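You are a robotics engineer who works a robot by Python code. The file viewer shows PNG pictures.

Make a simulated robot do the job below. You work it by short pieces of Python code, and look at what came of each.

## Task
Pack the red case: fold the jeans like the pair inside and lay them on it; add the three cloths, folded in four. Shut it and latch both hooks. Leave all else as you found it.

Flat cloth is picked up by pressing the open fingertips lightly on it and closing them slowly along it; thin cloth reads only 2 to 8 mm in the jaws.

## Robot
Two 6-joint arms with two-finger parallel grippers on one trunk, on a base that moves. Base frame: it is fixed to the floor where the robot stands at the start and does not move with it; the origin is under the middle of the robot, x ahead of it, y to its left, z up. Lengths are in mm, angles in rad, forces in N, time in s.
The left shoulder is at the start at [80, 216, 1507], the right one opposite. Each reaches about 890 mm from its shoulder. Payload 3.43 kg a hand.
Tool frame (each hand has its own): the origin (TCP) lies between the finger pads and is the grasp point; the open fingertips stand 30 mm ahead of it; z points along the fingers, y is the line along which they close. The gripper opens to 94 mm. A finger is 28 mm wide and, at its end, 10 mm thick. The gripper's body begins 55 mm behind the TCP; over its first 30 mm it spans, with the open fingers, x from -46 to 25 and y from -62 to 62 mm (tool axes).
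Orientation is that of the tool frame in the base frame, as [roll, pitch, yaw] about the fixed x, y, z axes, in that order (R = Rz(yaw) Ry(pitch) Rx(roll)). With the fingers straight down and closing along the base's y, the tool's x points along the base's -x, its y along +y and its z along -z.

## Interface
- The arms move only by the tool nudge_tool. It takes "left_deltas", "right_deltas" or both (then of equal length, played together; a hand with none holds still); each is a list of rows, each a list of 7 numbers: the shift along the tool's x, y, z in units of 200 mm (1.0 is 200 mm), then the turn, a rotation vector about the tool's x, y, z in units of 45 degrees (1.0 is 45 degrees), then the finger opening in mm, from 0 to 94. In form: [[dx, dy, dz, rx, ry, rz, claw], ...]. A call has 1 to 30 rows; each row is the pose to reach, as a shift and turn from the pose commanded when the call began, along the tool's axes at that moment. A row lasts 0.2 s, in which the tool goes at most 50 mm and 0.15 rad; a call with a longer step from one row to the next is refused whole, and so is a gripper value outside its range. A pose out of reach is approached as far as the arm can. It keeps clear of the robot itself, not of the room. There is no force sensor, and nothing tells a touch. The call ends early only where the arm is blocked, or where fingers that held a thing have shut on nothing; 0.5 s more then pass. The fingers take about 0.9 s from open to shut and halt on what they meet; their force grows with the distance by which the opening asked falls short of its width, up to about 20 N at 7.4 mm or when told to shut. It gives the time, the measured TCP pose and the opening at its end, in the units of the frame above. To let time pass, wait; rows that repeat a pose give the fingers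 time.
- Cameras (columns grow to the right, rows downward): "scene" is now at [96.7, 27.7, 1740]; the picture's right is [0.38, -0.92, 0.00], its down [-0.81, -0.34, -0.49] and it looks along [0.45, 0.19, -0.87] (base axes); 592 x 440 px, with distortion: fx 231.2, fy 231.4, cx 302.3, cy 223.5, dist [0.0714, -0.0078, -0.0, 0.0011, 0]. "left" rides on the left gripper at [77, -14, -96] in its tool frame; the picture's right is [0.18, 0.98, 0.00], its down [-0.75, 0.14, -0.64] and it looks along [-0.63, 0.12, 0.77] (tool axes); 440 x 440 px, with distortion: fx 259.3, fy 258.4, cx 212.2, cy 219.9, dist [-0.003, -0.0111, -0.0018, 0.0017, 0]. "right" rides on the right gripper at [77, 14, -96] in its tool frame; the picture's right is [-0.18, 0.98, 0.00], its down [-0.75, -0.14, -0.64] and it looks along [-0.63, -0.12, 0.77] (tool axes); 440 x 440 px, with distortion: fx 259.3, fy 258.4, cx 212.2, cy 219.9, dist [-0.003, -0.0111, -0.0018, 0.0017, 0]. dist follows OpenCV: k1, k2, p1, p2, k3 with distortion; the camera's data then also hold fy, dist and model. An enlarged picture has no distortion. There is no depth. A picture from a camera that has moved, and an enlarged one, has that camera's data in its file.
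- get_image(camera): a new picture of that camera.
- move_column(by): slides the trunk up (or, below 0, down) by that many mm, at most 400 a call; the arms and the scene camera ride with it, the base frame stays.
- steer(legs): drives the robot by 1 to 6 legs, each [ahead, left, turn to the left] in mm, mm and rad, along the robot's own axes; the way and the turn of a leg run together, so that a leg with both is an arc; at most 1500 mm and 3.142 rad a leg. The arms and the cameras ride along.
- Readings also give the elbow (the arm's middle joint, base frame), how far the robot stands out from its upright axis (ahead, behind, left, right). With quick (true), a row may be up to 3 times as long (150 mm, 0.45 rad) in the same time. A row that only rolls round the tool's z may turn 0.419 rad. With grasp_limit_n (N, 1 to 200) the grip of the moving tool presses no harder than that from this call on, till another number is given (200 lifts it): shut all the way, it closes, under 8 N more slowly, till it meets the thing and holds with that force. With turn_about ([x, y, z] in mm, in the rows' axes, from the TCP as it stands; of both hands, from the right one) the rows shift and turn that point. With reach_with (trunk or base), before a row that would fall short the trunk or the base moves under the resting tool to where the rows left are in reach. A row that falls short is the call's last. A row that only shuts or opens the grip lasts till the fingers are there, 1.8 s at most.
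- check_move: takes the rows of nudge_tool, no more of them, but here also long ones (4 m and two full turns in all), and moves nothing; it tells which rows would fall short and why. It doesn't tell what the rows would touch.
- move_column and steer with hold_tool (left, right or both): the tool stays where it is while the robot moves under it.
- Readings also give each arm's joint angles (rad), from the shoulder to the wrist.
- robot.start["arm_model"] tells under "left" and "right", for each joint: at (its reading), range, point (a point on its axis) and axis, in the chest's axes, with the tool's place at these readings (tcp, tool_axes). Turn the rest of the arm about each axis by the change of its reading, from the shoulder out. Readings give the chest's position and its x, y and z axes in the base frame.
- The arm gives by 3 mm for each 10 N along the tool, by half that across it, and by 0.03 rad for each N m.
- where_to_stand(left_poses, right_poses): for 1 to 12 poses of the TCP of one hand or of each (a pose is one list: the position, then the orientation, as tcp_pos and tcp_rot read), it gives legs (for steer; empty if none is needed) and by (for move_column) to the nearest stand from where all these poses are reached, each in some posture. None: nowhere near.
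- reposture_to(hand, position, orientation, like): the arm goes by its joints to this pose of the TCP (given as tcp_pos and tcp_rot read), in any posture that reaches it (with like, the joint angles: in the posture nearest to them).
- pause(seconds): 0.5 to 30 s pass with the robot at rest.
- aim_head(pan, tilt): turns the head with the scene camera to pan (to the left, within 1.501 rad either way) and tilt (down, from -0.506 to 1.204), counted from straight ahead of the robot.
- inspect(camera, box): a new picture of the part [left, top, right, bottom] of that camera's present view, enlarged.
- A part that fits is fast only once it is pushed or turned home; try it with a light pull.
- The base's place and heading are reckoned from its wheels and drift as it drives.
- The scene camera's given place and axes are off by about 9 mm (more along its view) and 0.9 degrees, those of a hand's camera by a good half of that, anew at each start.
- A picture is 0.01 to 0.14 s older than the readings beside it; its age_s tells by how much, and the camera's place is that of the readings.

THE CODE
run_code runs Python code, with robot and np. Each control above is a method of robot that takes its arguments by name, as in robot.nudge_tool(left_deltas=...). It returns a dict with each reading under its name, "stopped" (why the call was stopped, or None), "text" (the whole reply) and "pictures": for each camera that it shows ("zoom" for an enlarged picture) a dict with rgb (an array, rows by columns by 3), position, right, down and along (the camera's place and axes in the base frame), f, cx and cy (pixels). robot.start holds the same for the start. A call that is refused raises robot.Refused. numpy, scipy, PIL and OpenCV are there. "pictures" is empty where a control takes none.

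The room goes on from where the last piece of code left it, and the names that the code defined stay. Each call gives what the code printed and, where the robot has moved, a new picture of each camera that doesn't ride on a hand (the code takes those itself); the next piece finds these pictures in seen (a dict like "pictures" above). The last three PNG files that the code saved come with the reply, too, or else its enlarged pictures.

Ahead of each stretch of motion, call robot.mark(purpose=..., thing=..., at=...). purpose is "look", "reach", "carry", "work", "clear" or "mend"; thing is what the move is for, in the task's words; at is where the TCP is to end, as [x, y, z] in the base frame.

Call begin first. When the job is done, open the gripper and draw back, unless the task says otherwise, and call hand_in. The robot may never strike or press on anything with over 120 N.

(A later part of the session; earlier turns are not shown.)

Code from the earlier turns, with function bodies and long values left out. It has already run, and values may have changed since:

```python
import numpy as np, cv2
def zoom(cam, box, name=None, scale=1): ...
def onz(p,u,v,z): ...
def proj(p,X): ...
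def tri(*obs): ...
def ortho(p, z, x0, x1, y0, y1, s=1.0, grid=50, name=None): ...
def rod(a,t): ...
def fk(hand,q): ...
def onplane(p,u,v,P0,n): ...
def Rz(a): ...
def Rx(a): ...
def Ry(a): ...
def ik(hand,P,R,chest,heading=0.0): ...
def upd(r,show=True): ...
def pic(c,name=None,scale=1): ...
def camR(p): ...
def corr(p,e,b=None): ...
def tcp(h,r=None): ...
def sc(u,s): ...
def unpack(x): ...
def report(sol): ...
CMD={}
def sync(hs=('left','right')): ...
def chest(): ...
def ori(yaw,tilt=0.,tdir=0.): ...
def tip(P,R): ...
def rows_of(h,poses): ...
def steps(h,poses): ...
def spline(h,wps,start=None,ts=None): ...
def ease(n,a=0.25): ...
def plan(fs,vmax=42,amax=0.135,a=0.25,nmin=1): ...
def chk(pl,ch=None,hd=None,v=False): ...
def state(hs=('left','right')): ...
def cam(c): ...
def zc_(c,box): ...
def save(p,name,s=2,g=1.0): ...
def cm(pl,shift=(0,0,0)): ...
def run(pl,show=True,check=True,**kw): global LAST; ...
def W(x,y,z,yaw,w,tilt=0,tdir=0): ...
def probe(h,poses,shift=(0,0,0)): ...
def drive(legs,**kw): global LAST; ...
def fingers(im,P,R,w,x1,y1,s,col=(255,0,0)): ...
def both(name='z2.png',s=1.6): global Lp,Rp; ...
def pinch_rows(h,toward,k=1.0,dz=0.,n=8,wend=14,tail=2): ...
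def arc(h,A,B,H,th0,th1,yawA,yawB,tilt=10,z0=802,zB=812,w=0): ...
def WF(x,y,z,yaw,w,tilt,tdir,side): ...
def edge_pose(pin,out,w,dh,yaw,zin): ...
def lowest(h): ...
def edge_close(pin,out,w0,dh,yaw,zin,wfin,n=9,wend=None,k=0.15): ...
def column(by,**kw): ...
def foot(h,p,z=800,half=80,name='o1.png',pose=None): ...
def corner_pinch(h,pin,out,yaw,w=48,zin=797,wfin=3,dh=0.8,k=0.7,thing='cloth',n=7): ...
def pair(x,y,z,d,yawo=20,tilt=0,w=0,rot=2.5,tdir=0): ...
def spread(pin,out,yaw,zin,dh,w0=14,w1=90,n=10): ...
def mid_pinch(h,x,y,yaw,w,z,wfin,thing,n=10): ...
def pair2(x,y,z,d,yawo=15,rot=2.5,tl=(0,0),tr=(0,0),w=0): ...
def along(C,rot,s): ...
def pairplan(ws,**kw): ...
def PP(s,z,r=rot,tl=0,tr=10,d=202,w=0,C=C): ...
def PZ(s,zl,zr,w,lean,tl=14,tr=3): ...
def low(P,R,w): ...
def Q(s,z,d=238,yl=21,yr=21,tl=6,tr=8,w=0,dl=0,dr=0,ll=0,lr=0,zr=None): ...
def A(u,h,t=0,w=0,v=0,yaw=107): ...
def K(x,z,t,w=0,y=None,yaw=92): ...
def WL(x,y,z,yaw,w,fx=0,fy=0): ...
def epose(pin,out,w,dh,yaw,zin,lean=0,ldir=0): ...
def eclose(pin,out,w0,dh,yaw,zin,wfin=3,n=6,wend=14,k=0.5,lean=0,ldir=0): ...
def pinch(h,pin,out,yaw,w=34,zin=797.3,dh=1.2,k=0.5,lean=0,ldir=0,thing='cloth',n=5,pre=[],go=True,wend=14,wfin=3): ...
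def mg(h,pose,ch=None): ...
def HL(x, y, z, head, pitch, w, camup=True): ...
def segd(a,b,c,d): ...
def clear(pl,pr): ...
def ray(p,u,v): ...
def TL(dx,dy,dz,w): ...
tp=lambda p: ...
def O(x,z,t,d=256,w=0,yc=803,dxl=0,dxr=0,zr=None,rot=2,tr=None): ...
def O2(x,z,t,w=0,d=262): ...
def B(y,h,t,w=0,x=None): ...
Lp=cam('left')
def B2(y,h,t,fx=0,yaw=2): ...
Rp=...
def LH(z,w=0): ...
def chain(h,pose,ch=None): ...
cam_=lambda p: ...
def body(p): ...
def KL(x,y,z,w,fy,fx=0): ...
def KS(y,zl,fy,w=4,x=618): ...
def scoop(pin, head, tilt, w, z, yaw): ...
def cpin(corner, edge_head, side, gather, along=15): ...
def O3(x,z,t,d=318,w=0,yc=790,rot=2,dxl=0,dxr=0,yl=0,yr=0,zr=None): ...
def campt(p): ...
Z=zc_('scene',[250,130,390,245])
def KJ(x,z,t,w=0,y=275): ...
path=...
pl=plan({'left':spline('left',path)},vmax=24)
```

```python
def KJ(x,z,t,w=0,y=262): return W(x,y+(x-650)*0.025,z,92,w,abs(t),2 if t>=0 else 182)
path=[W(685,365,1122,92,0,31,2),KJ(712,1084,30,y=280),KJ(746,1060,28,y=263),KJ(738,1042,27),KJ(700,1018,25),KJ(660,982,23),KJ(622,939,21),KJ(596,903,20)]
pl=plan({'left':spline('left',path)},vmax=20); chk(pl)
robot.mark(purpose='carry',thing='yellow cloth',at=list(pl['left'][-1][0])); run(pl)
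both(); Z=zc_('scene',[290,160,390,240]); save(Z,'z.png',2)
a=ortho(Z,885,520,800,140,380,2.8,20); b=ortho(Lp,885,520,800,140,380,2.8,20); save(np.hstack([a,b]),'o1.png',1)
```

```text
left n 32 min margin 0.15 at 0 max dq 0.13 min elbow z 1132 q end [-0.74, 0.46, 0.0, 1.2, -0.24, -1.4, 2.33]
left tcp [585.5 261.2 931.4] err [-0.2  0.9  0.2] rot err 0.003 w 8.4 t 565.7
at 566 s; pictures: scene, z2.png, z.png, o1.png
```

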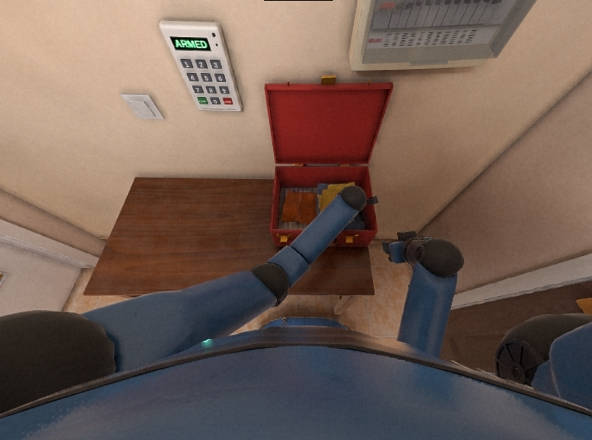

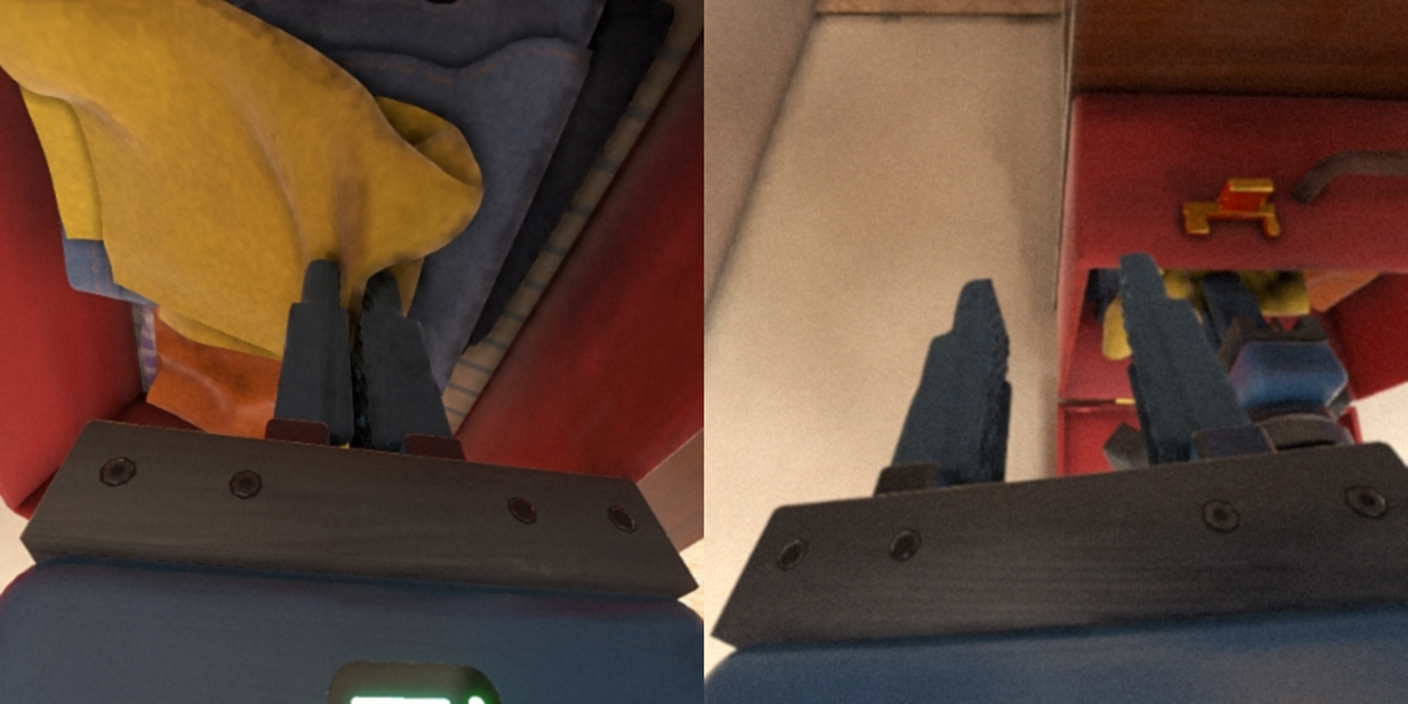

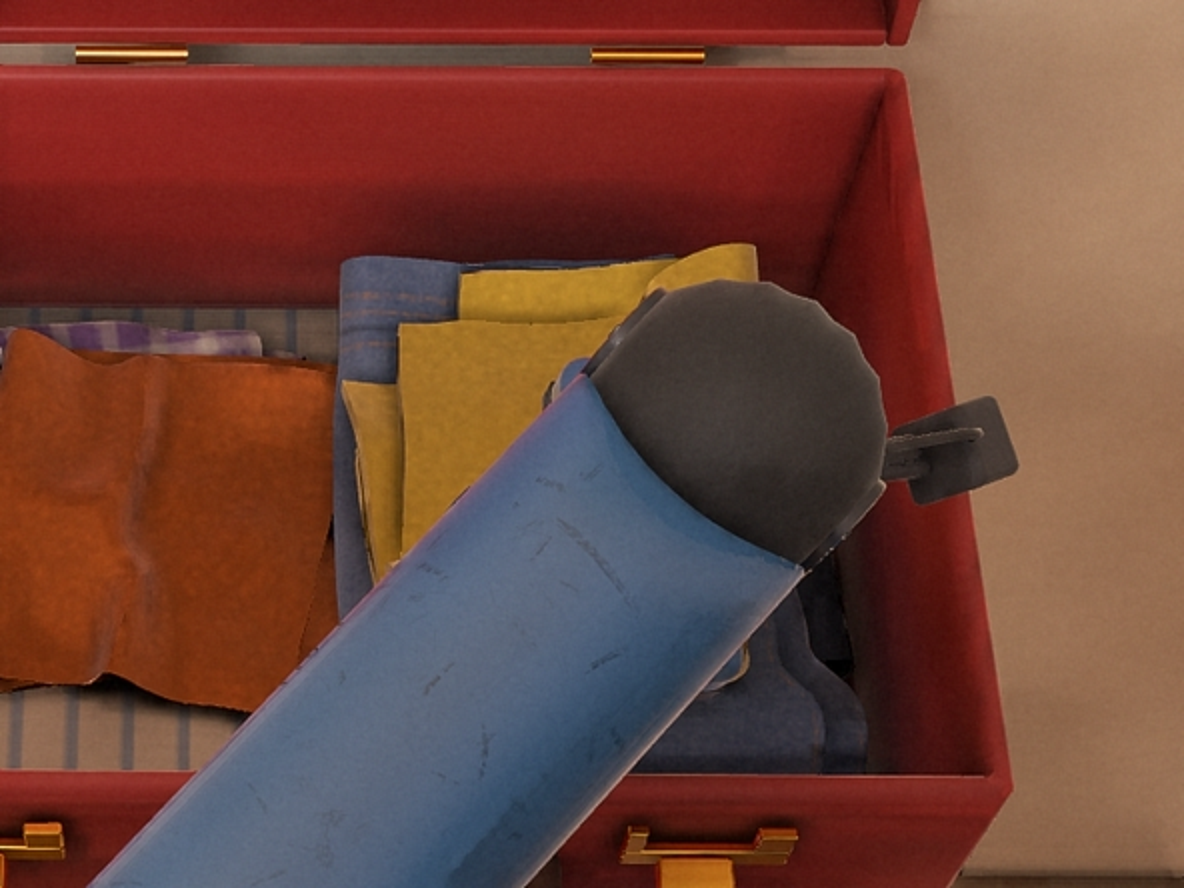

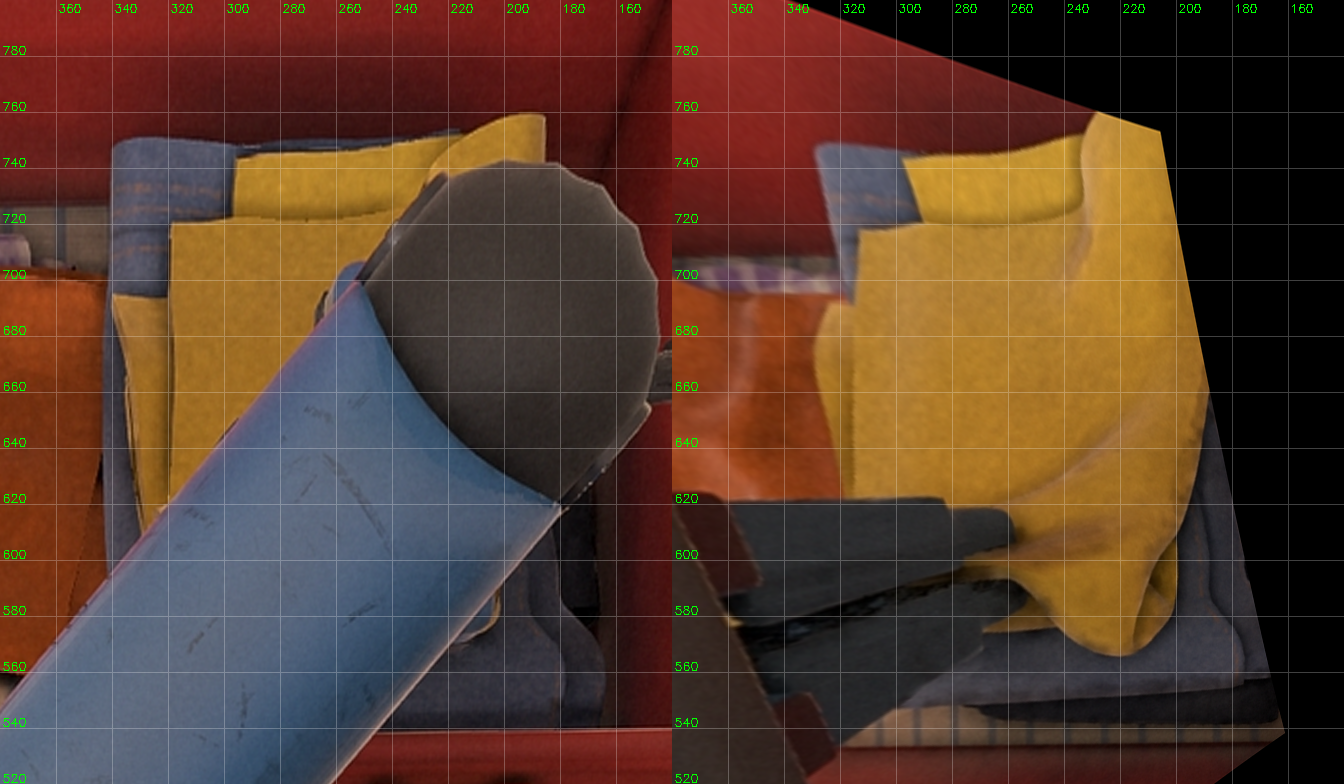

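```python
print('floor/wall',onz(Lp,470/1.6,410/1.6,805),onz(Lp,640/1.6,170/1.6,805))
pl=plan({'left':spline('left',[W(586,261,905,98,0,20,4),W(575,261,904,105,0,20,8)])},vmax=6,amax=0.05); chk(pl)
print([(round(body(p)[:,0].min()),round(body(p)[:,2].min())) for p in pl['left']])
robot.mark(purpose='work',thing='yellow cloth',at=list(pl['left'][-1][0])); run(pl)
both(); Z=zc_('scene',[290,160,390,240]); save(Z,'z.png',2)
a=ortho(Z,885,500,780,140,380,2.8,20); b=ortho(Lp,885,500,780,140,380,2.8,20); save(np.hstack([a,b]),'o1.png',1)
```

```text
floor/wall [510.7 370.  805. ] [505.2 207.2 805. ]
left n 6 min margin 0.41 at 5 max dq 0.05 min elbow z 1128 q end [-0.78, 0.43, 0.0, 1.24, -0.27, -1.46, 2.59]
[(494, 962), (488, 963), (482, 963), (476, 962), (471, 961), (468, 961)]
left tcp [564.6 261.  932.3] err [-0.2  1.4  0.1] rot err 0.005 w 8.4 t 567.5
at 568 s; pictures: scene, z2.png, z.png, o1.png
```

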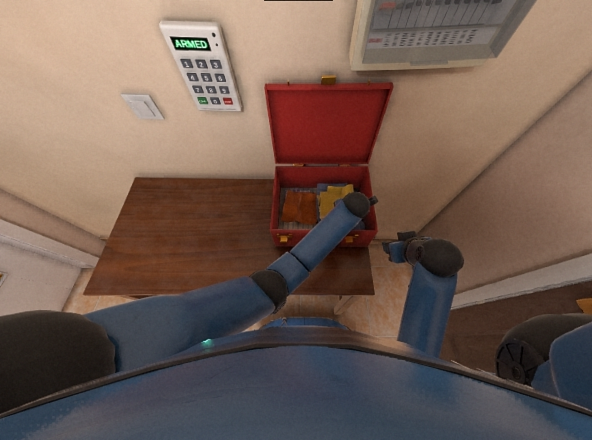

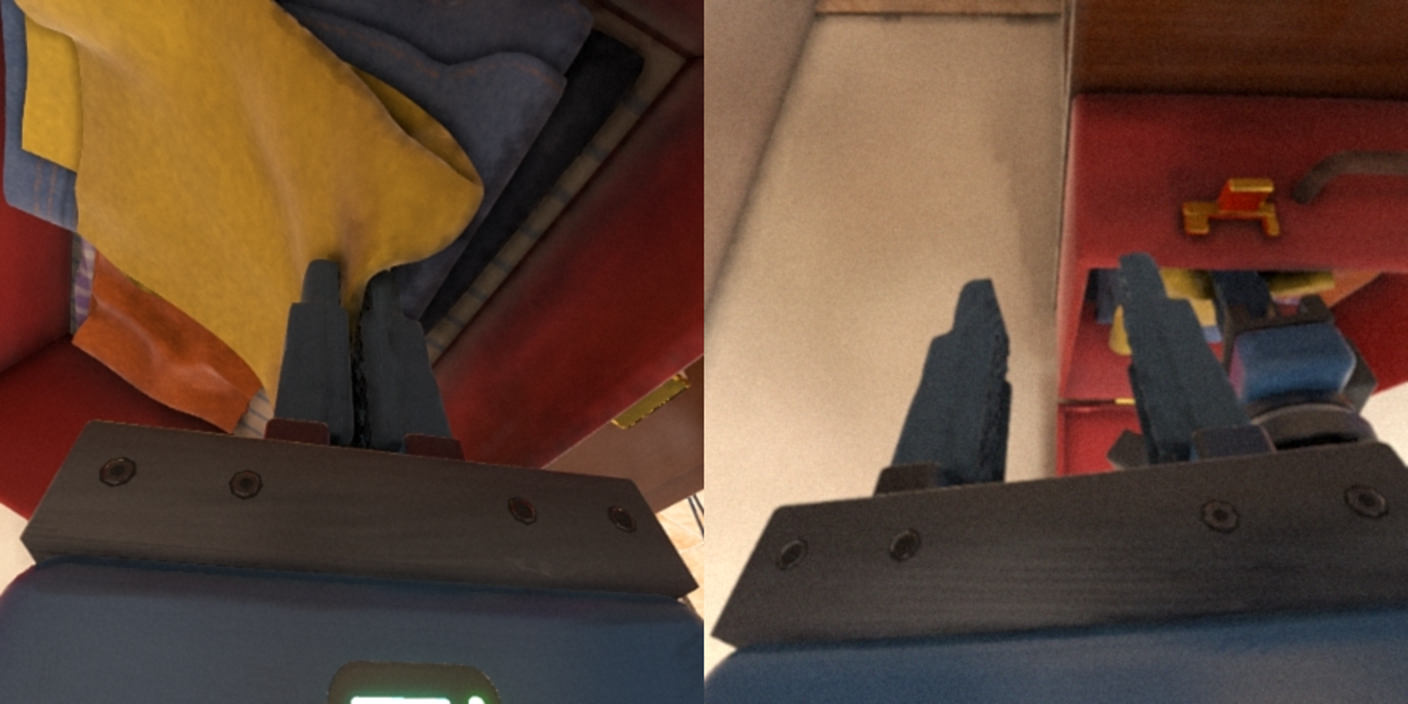

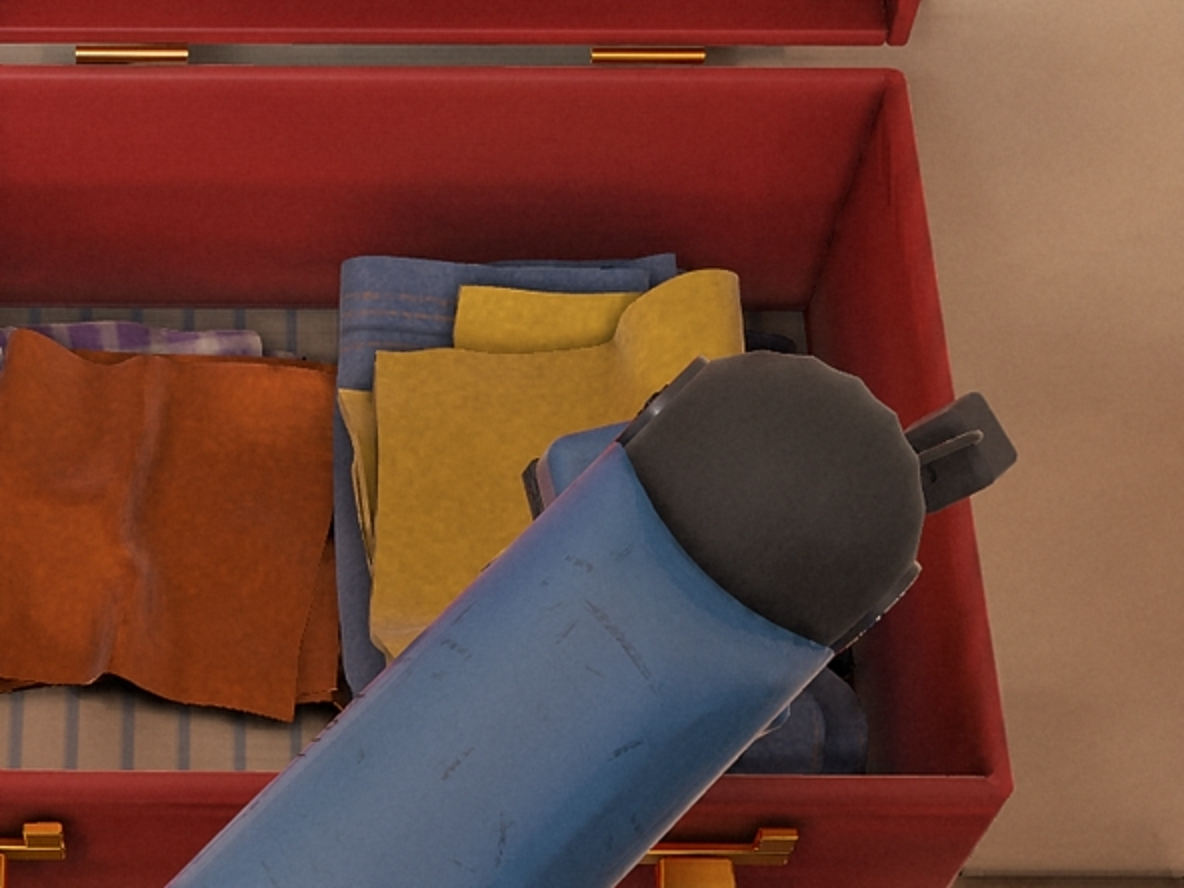

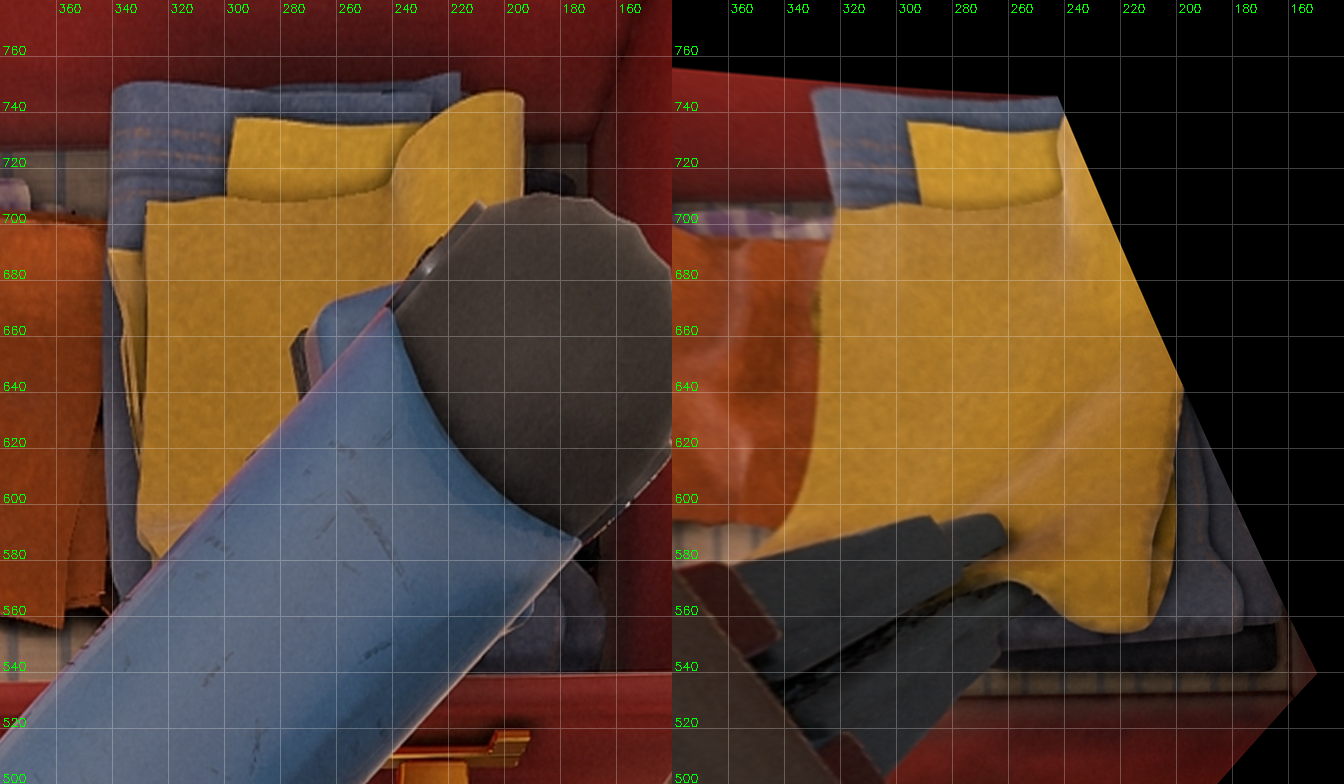

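```python
rows=[W(571,262,903,106,0,19,8),W(567,263,901,106,0,17,8),W(564,264,899,106,0,15,8),W(563,264,898,106,14,13,8),W(563,264,898,106,24,12,8),W(563,264,903,106,24,12,8)]
f=spline('left',[W(562,266,940,105,26,14,8),W(545,330,1000,85,34,22,0),W(470,540,1020,45,40,26,0)],start=rows[-1],ts=[0.25,0.55,1])
pl={'left':rows+[f(s) for s in ease(13,0.25)]}; print(steps('left',pl['left'])); chk(pl)
print([(round(body(p)[:,0].min()),round(body(p)[:,2].min()),round(tp(p)[0]),round(tp(p)[2])) for p in pl['left']])
robot.mark(purpose='clear',thing='yellow cloth',at=list(pl['left'][-1][0])); run(pl)
both(); Z=zc_('scene',[305,170,375,235]); save(Z,'z.png',2)
a=ortho(Z,885,500,780,140,380,3.2,20,'o1.png')
```

```text
(np.float64(49.66972937178998), 0.1461047576687878)
left n 19 min margin 0.18 at 18 max dq 0.23 min elbow z 1077 q end [-0.26, -0.2, 0.0, 2.38, -0.1, -1.74, 0.98]
[(465, 961, 571, 903), (464, 962, 567, 901), (465, 964, 564, 899), (467, 966, 563, 898), (469, 967, 563, 898), (469, 972, 563, 903), (468, 975, 563, 907), (468, 983, 563, 914), (466, 994, 563, 927), (464, 1009, 562, 943), (461, 1026, 559, 964), (455, 1045, 553, 985), (443, 1055, 545, 1000), (430, 1059, 535, 1006), (414, 1063, 522, 1012), (398, 1066, 506, 1016), (381, 1068, 489, 1019), (370, 1069, 476, 1020), (364, 1069, 470, 1020)]
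left tcp [ 455.9  541.  1047.3] err [-0.9  1.   0.3] rot err 0.005 w 39.5 t 571.8
at 572 s; pictures: scene, z2.png, z.png, o1.png
```

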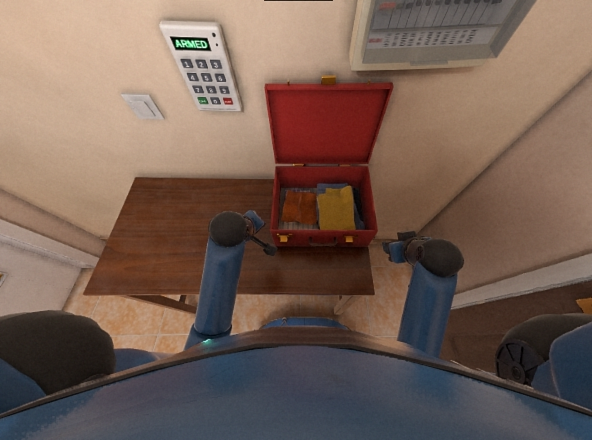

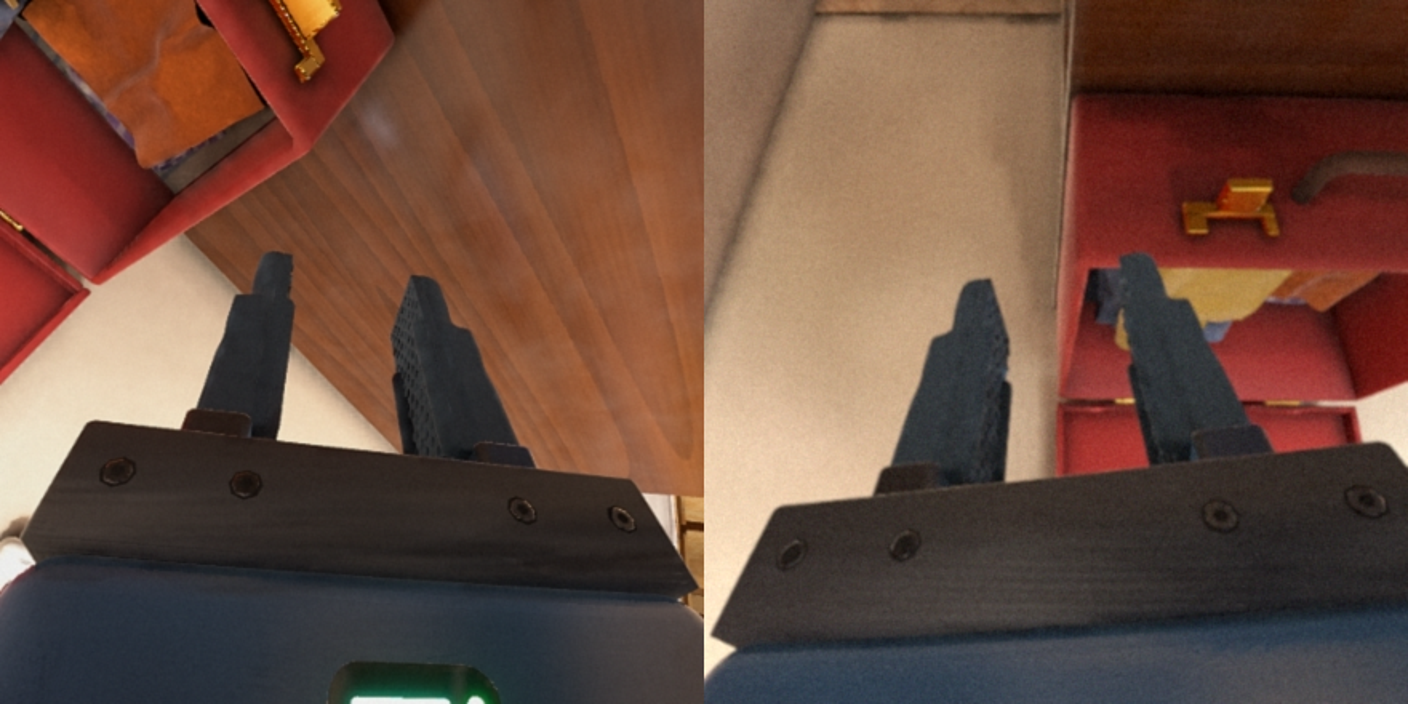

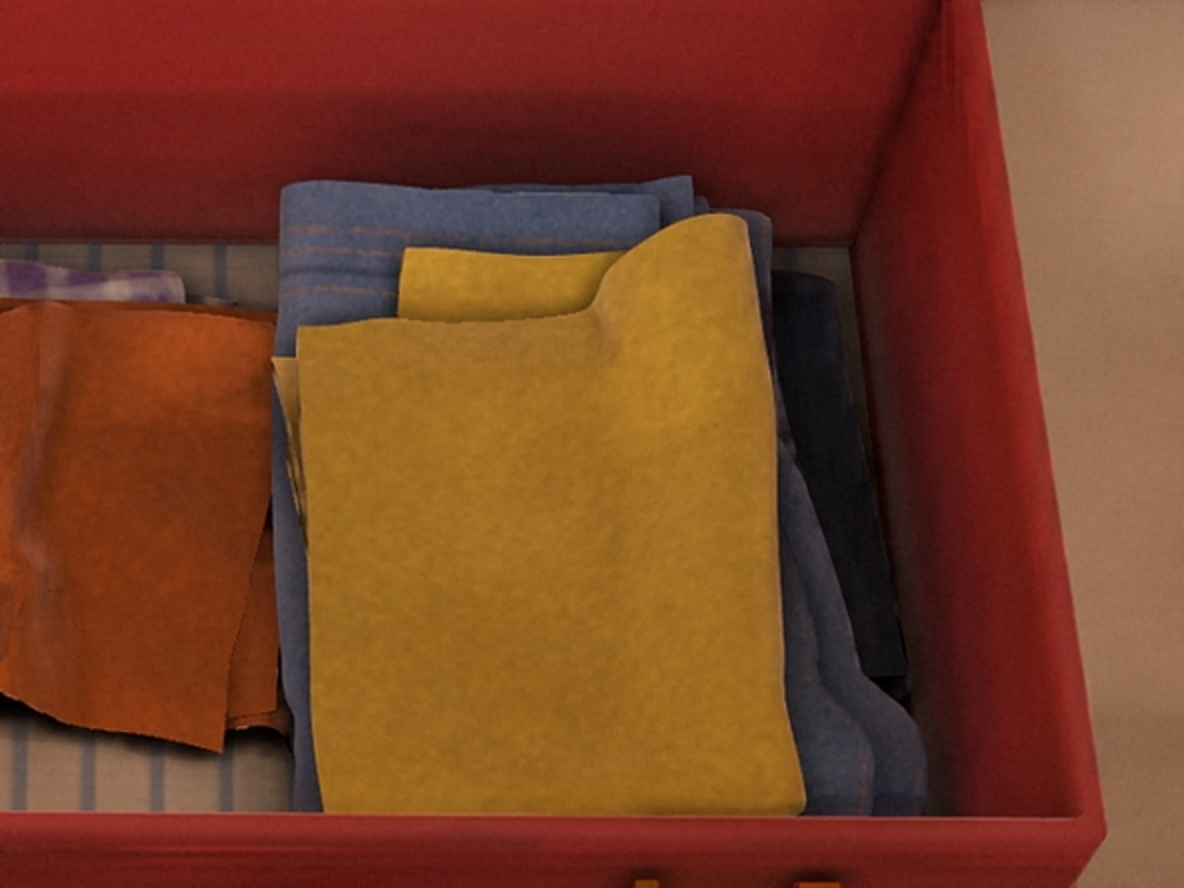

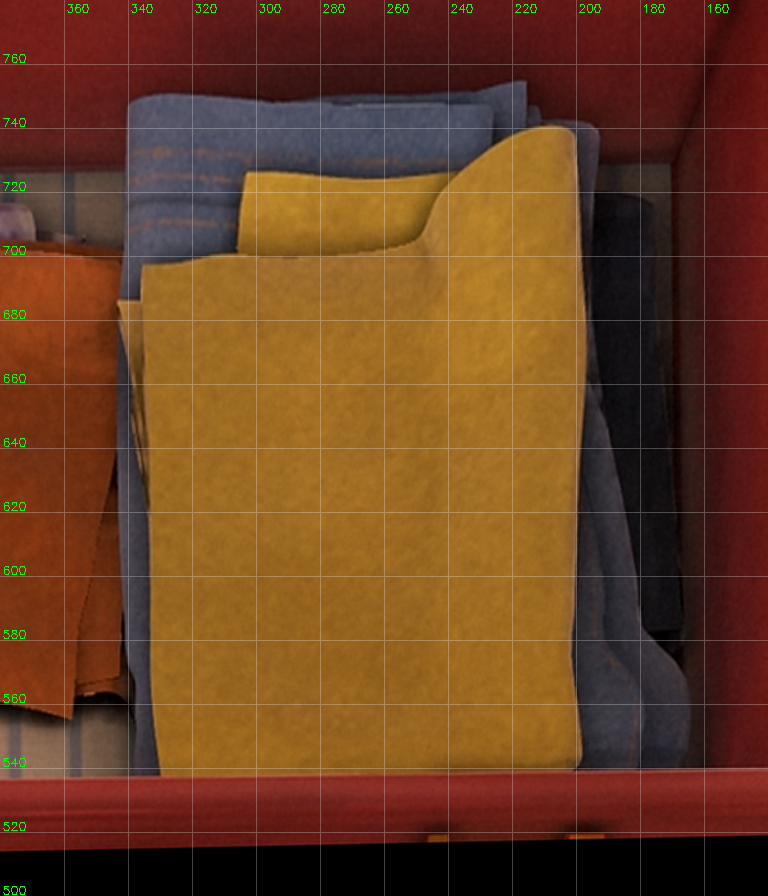

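```python
Zy=Z
def NE(x,y,z,t=15,w=4,yaw=2):
    # pose by the near (robot-side) lower edge of the fingertips
    R=ori(yaw,t,2); return (np.array([x,y,z],float)-R@np.array([14,0,30.]),R,w)
pl=plan({'right':spline('right',[W(560,200,1005,6,20,24,0),W(690,272,950,3,4,18,2),NE(725,287,900)])},vmax=40); chk(pl); cm(pl)
robot.mark(purpose='reach',thing='yellow cloth',at=list(pl['right'][-1][0])); run(pl)
both(); save(zc_('right',[120,90,320,290]),'z.png',2)
```

```text
right n 12 min margin 0.09 at 0 max dq 0.22 min elbow z 1077 q end [-0.2, 0.6, 0.0, 0.98, -0.05, -1.33, 0.19]
check: every row is in reach
right tcp [730.7 288.3 932.5] err [-0.1  1.1 -0.1] rot err 0.005 w 4.2 t 574.8
at 575 s; pictures: scene, z2.png, z.png
```

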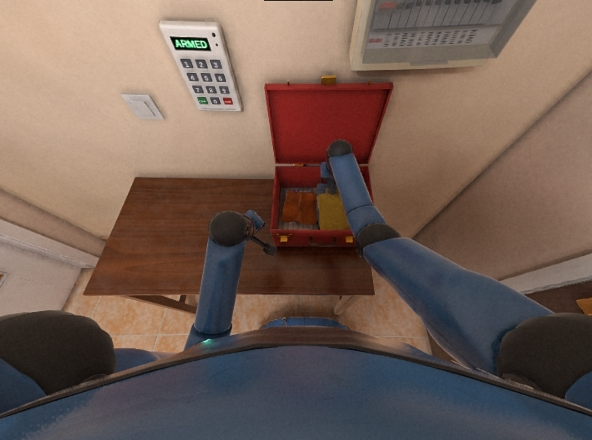

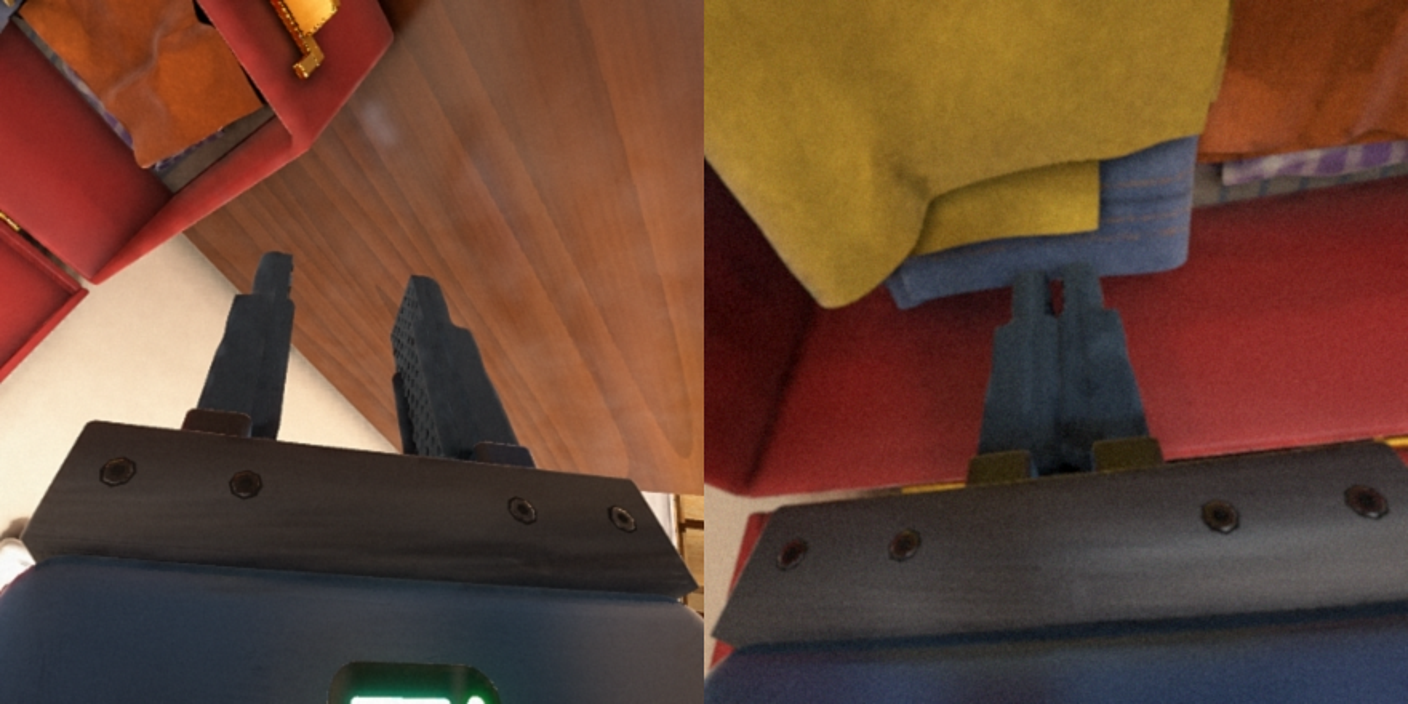

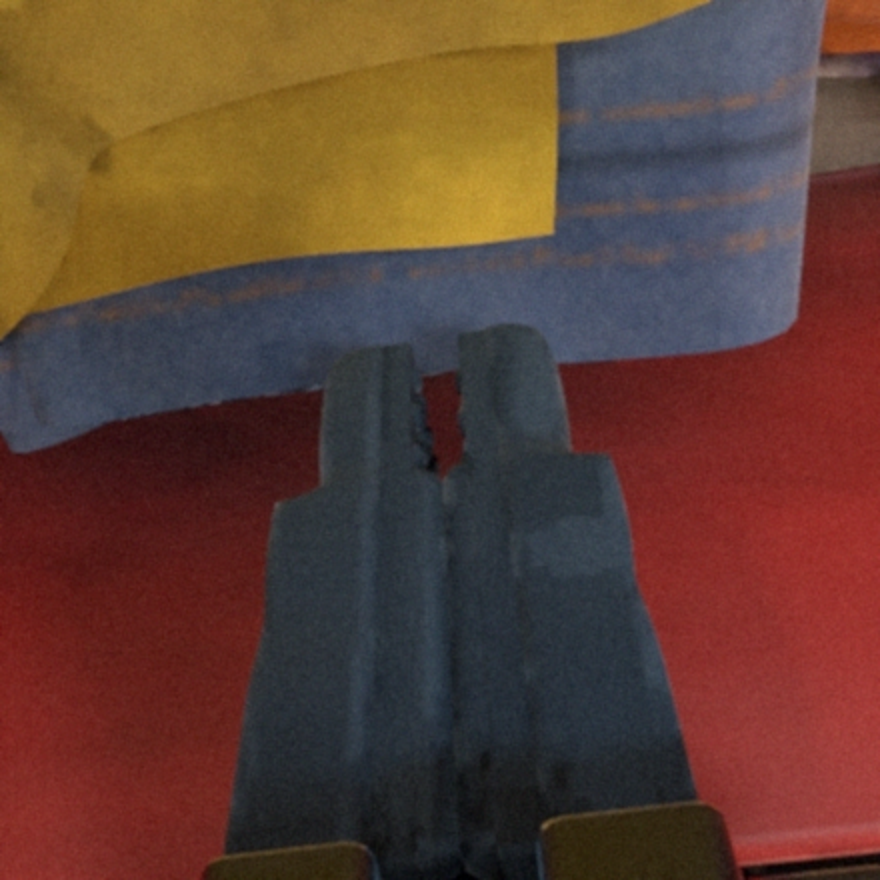

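```python
Zr=zc_('right',[120,90,320,290])
for z in(868,875,882): print(z,onz(Zr,554/2,234/2,z),onz(Zy,405/2,248/2,z),'L1 edge',onz(Zr,500/2,48/2,z+8))
pl=plan({'right':spline('right',[NE(725,288,884),NE(725,288,871)])},vmax=10); chk(pl)
robot.mark(purpose='reach',thing='yellow cloth',at=list(pl['right'][-1][0])); run(pl)
P,R=tcp('right'); print('near edge',P+R@[14,0,30]); save(zc_('right',[120,90,320,290]),'z.png',2)
```

```text
868 [739.7 305.4 868. ] [738.2 301.2 868. ] L1 edge [705.8 299.4 876. ]
875 [734.1 304.8 875. ] [733.1 301.9 875. ] L1 edge [701.7 299.1 883. ]
882 [728.5 304.1 882. ] [728.  302.7 882. ] L1 edge [697.6 298.7 890. ]
right n 4 min margin 0.7 at 0 max dq 0.04 min elbow z 1164 q end [-0.2, 0.62, 0.0, 0.85, -0.05, -1.22, 0.19]
right tcp [731.2 289.3 903.6] err [ 0.4  1.1 -0. ] rot err 0.004 w 4.2 t 576.0
near edge [725.4 289.1 871. ]
at 576 s; pictures: scene, z.png
```

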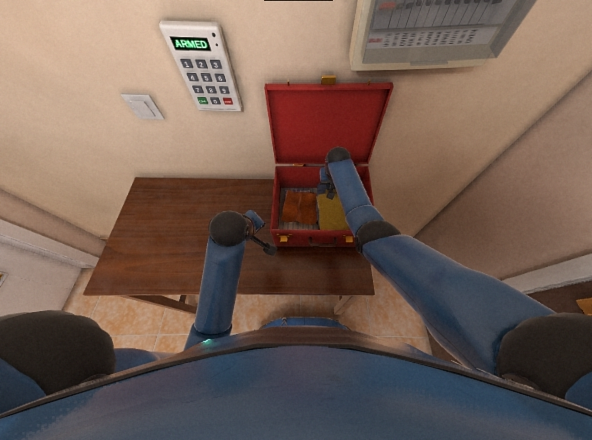

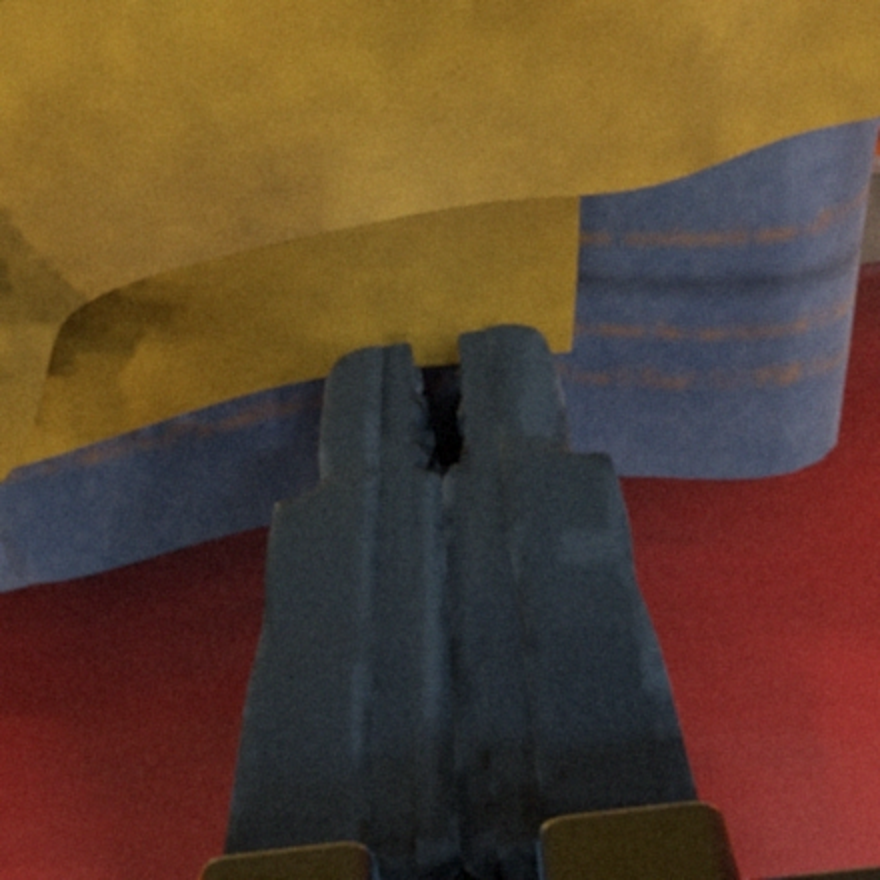

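```python
pl={'right':[NE(724,288,867),NE(722,291,865),NE(719,296,865),NE(716,301,865),NE(713,306,865)]}
robot.mark(purpose='work',thing='yellow cloth',at=list(pl['right'][-1][0])); run(pl)
P,R=tcp('right'); print('near edge',P+R@[14,0,30]); both(); save(zc_('right',[100,70,340,310]),'z.png',2)
```

```text
right tcp [718.9 307.2 897.5] err [ 0.1  1.  -0.1] rot err 0.004 w 4.2 t 577.3
near edge [713.1 306.9 864.9]
at 577 s; pictures: scene, z2.png, z.png
```

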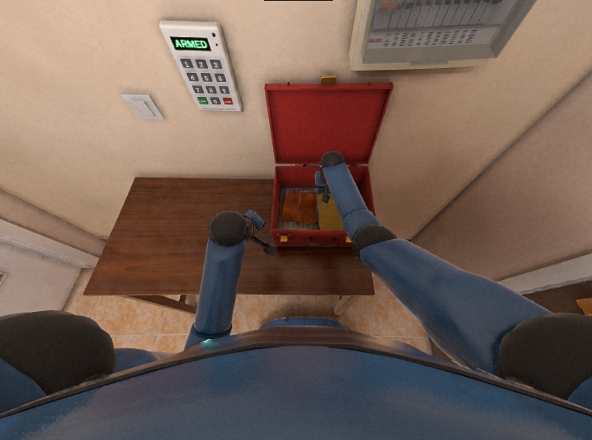

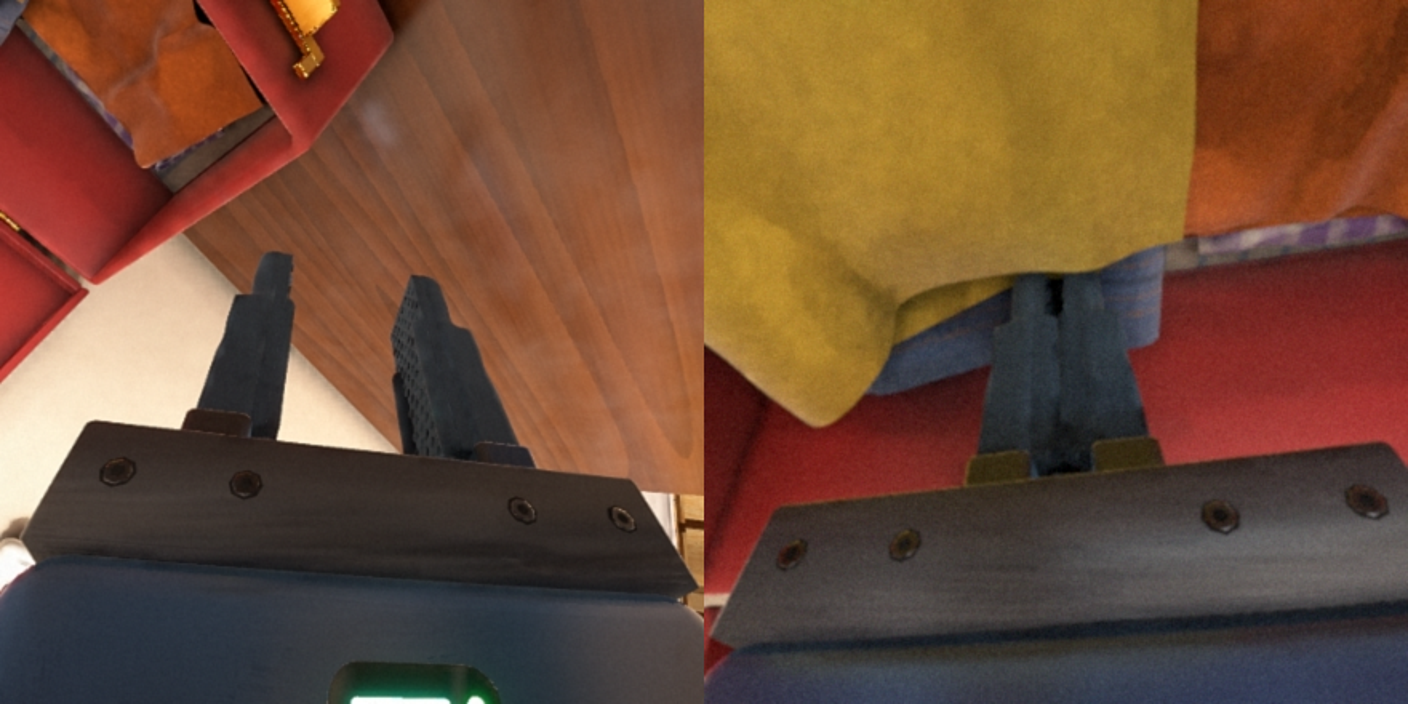

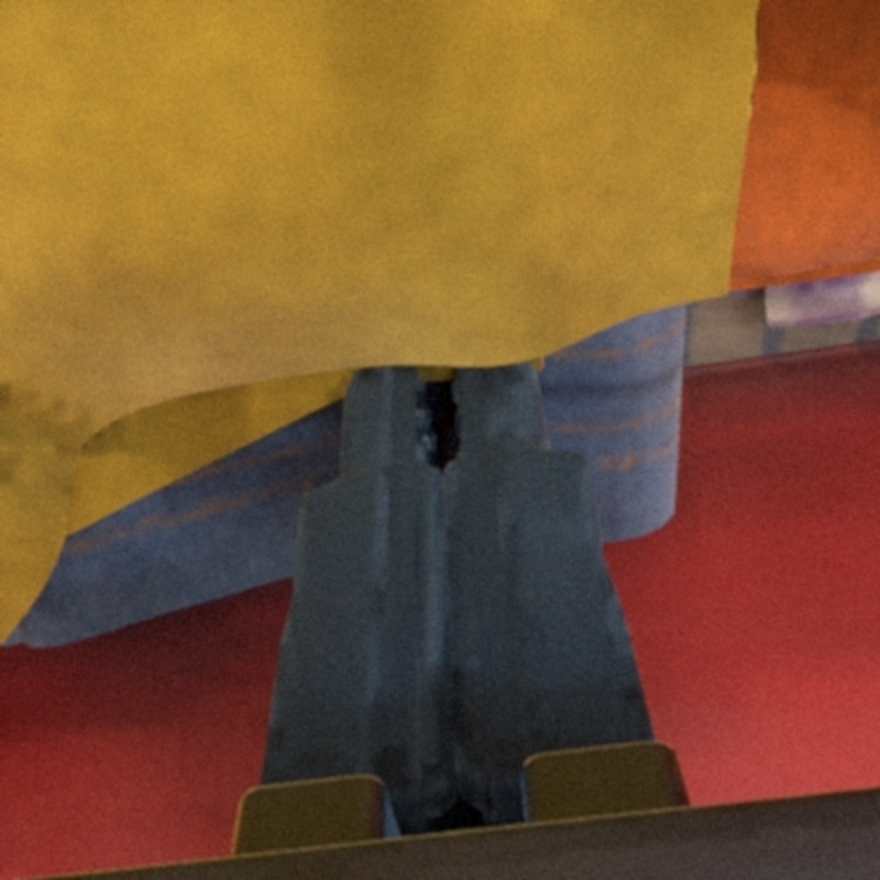

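```python
rows=[NE(710,311,865),NE(707,316,865),NE(705,320,865),NE(706,321,871)]
f=spline('right',[NE(712,321,895),W(715,305,965,2,10,20,2)],start=rows[-1])
pl={'right':rows+[f(s) for s in ease(5,0.25)]}; print(steps('right',pl['right']))
robot.mark(purpose='work',thing='yellow cloth',at=list(pl['right'][-1][0])); run(pl)
both(); a=ortho(Rp,882,560,780,160,380,3.6,20,'o1.png')
```

```text
(np.float64(23.504215894159984), 0.028928164545401324)
right tcp [704.9 305.6 993.3] err [0.2 1.  0.1] rot err 0.007 w 10.3 t 579.5
at 579 s; pictures: scene, z2.png, o1.png
```

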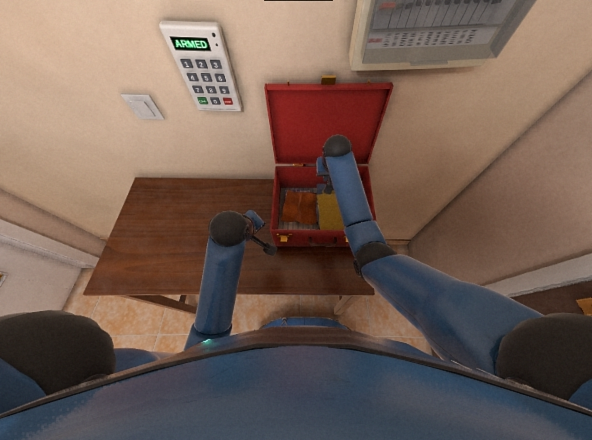

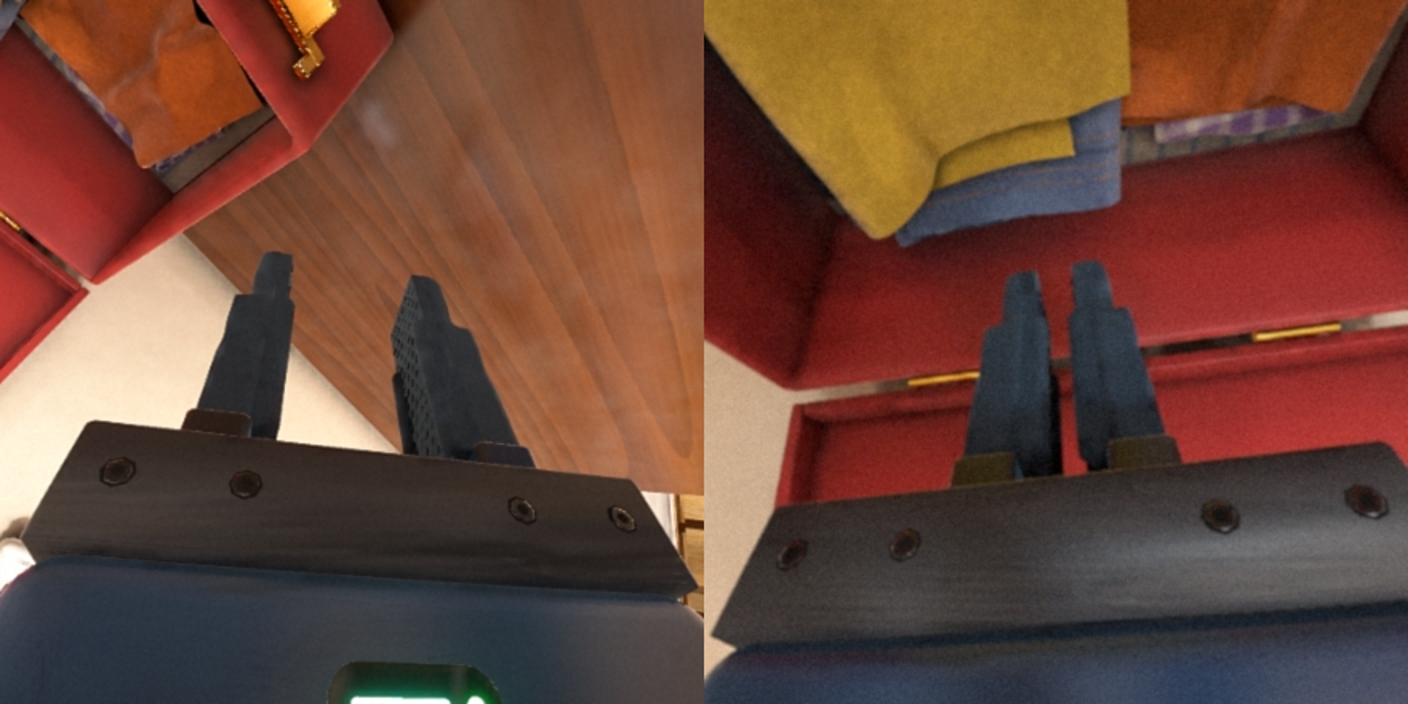

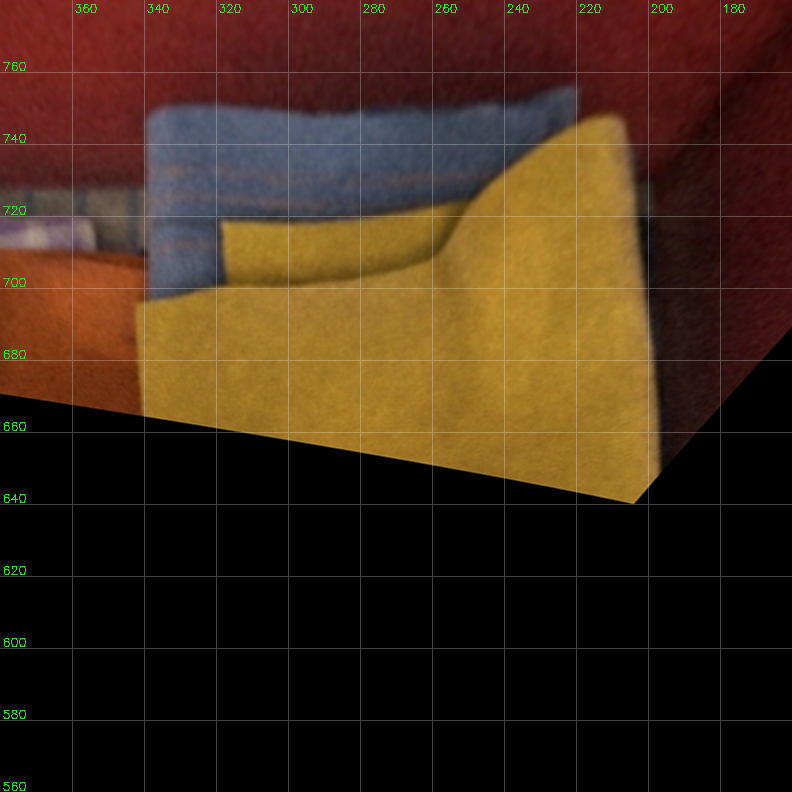

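```python
T1=zc_('scene',[255,40,415,130]); save(T1,'z.png',2)
T2=zc_('scene',[300,62,360,100]); save(T2,'z2.png',2)
H1=zc_('scene',[272,228,298,248]); H2=zc_('left',[150,0,250,100]); 
save(np.hstack([H1['rgb'][:440],H2['rgb']]),'z3.png',1.4)
```

```text
at 579 s; pictures: z.png, z2.png, z3.png
```

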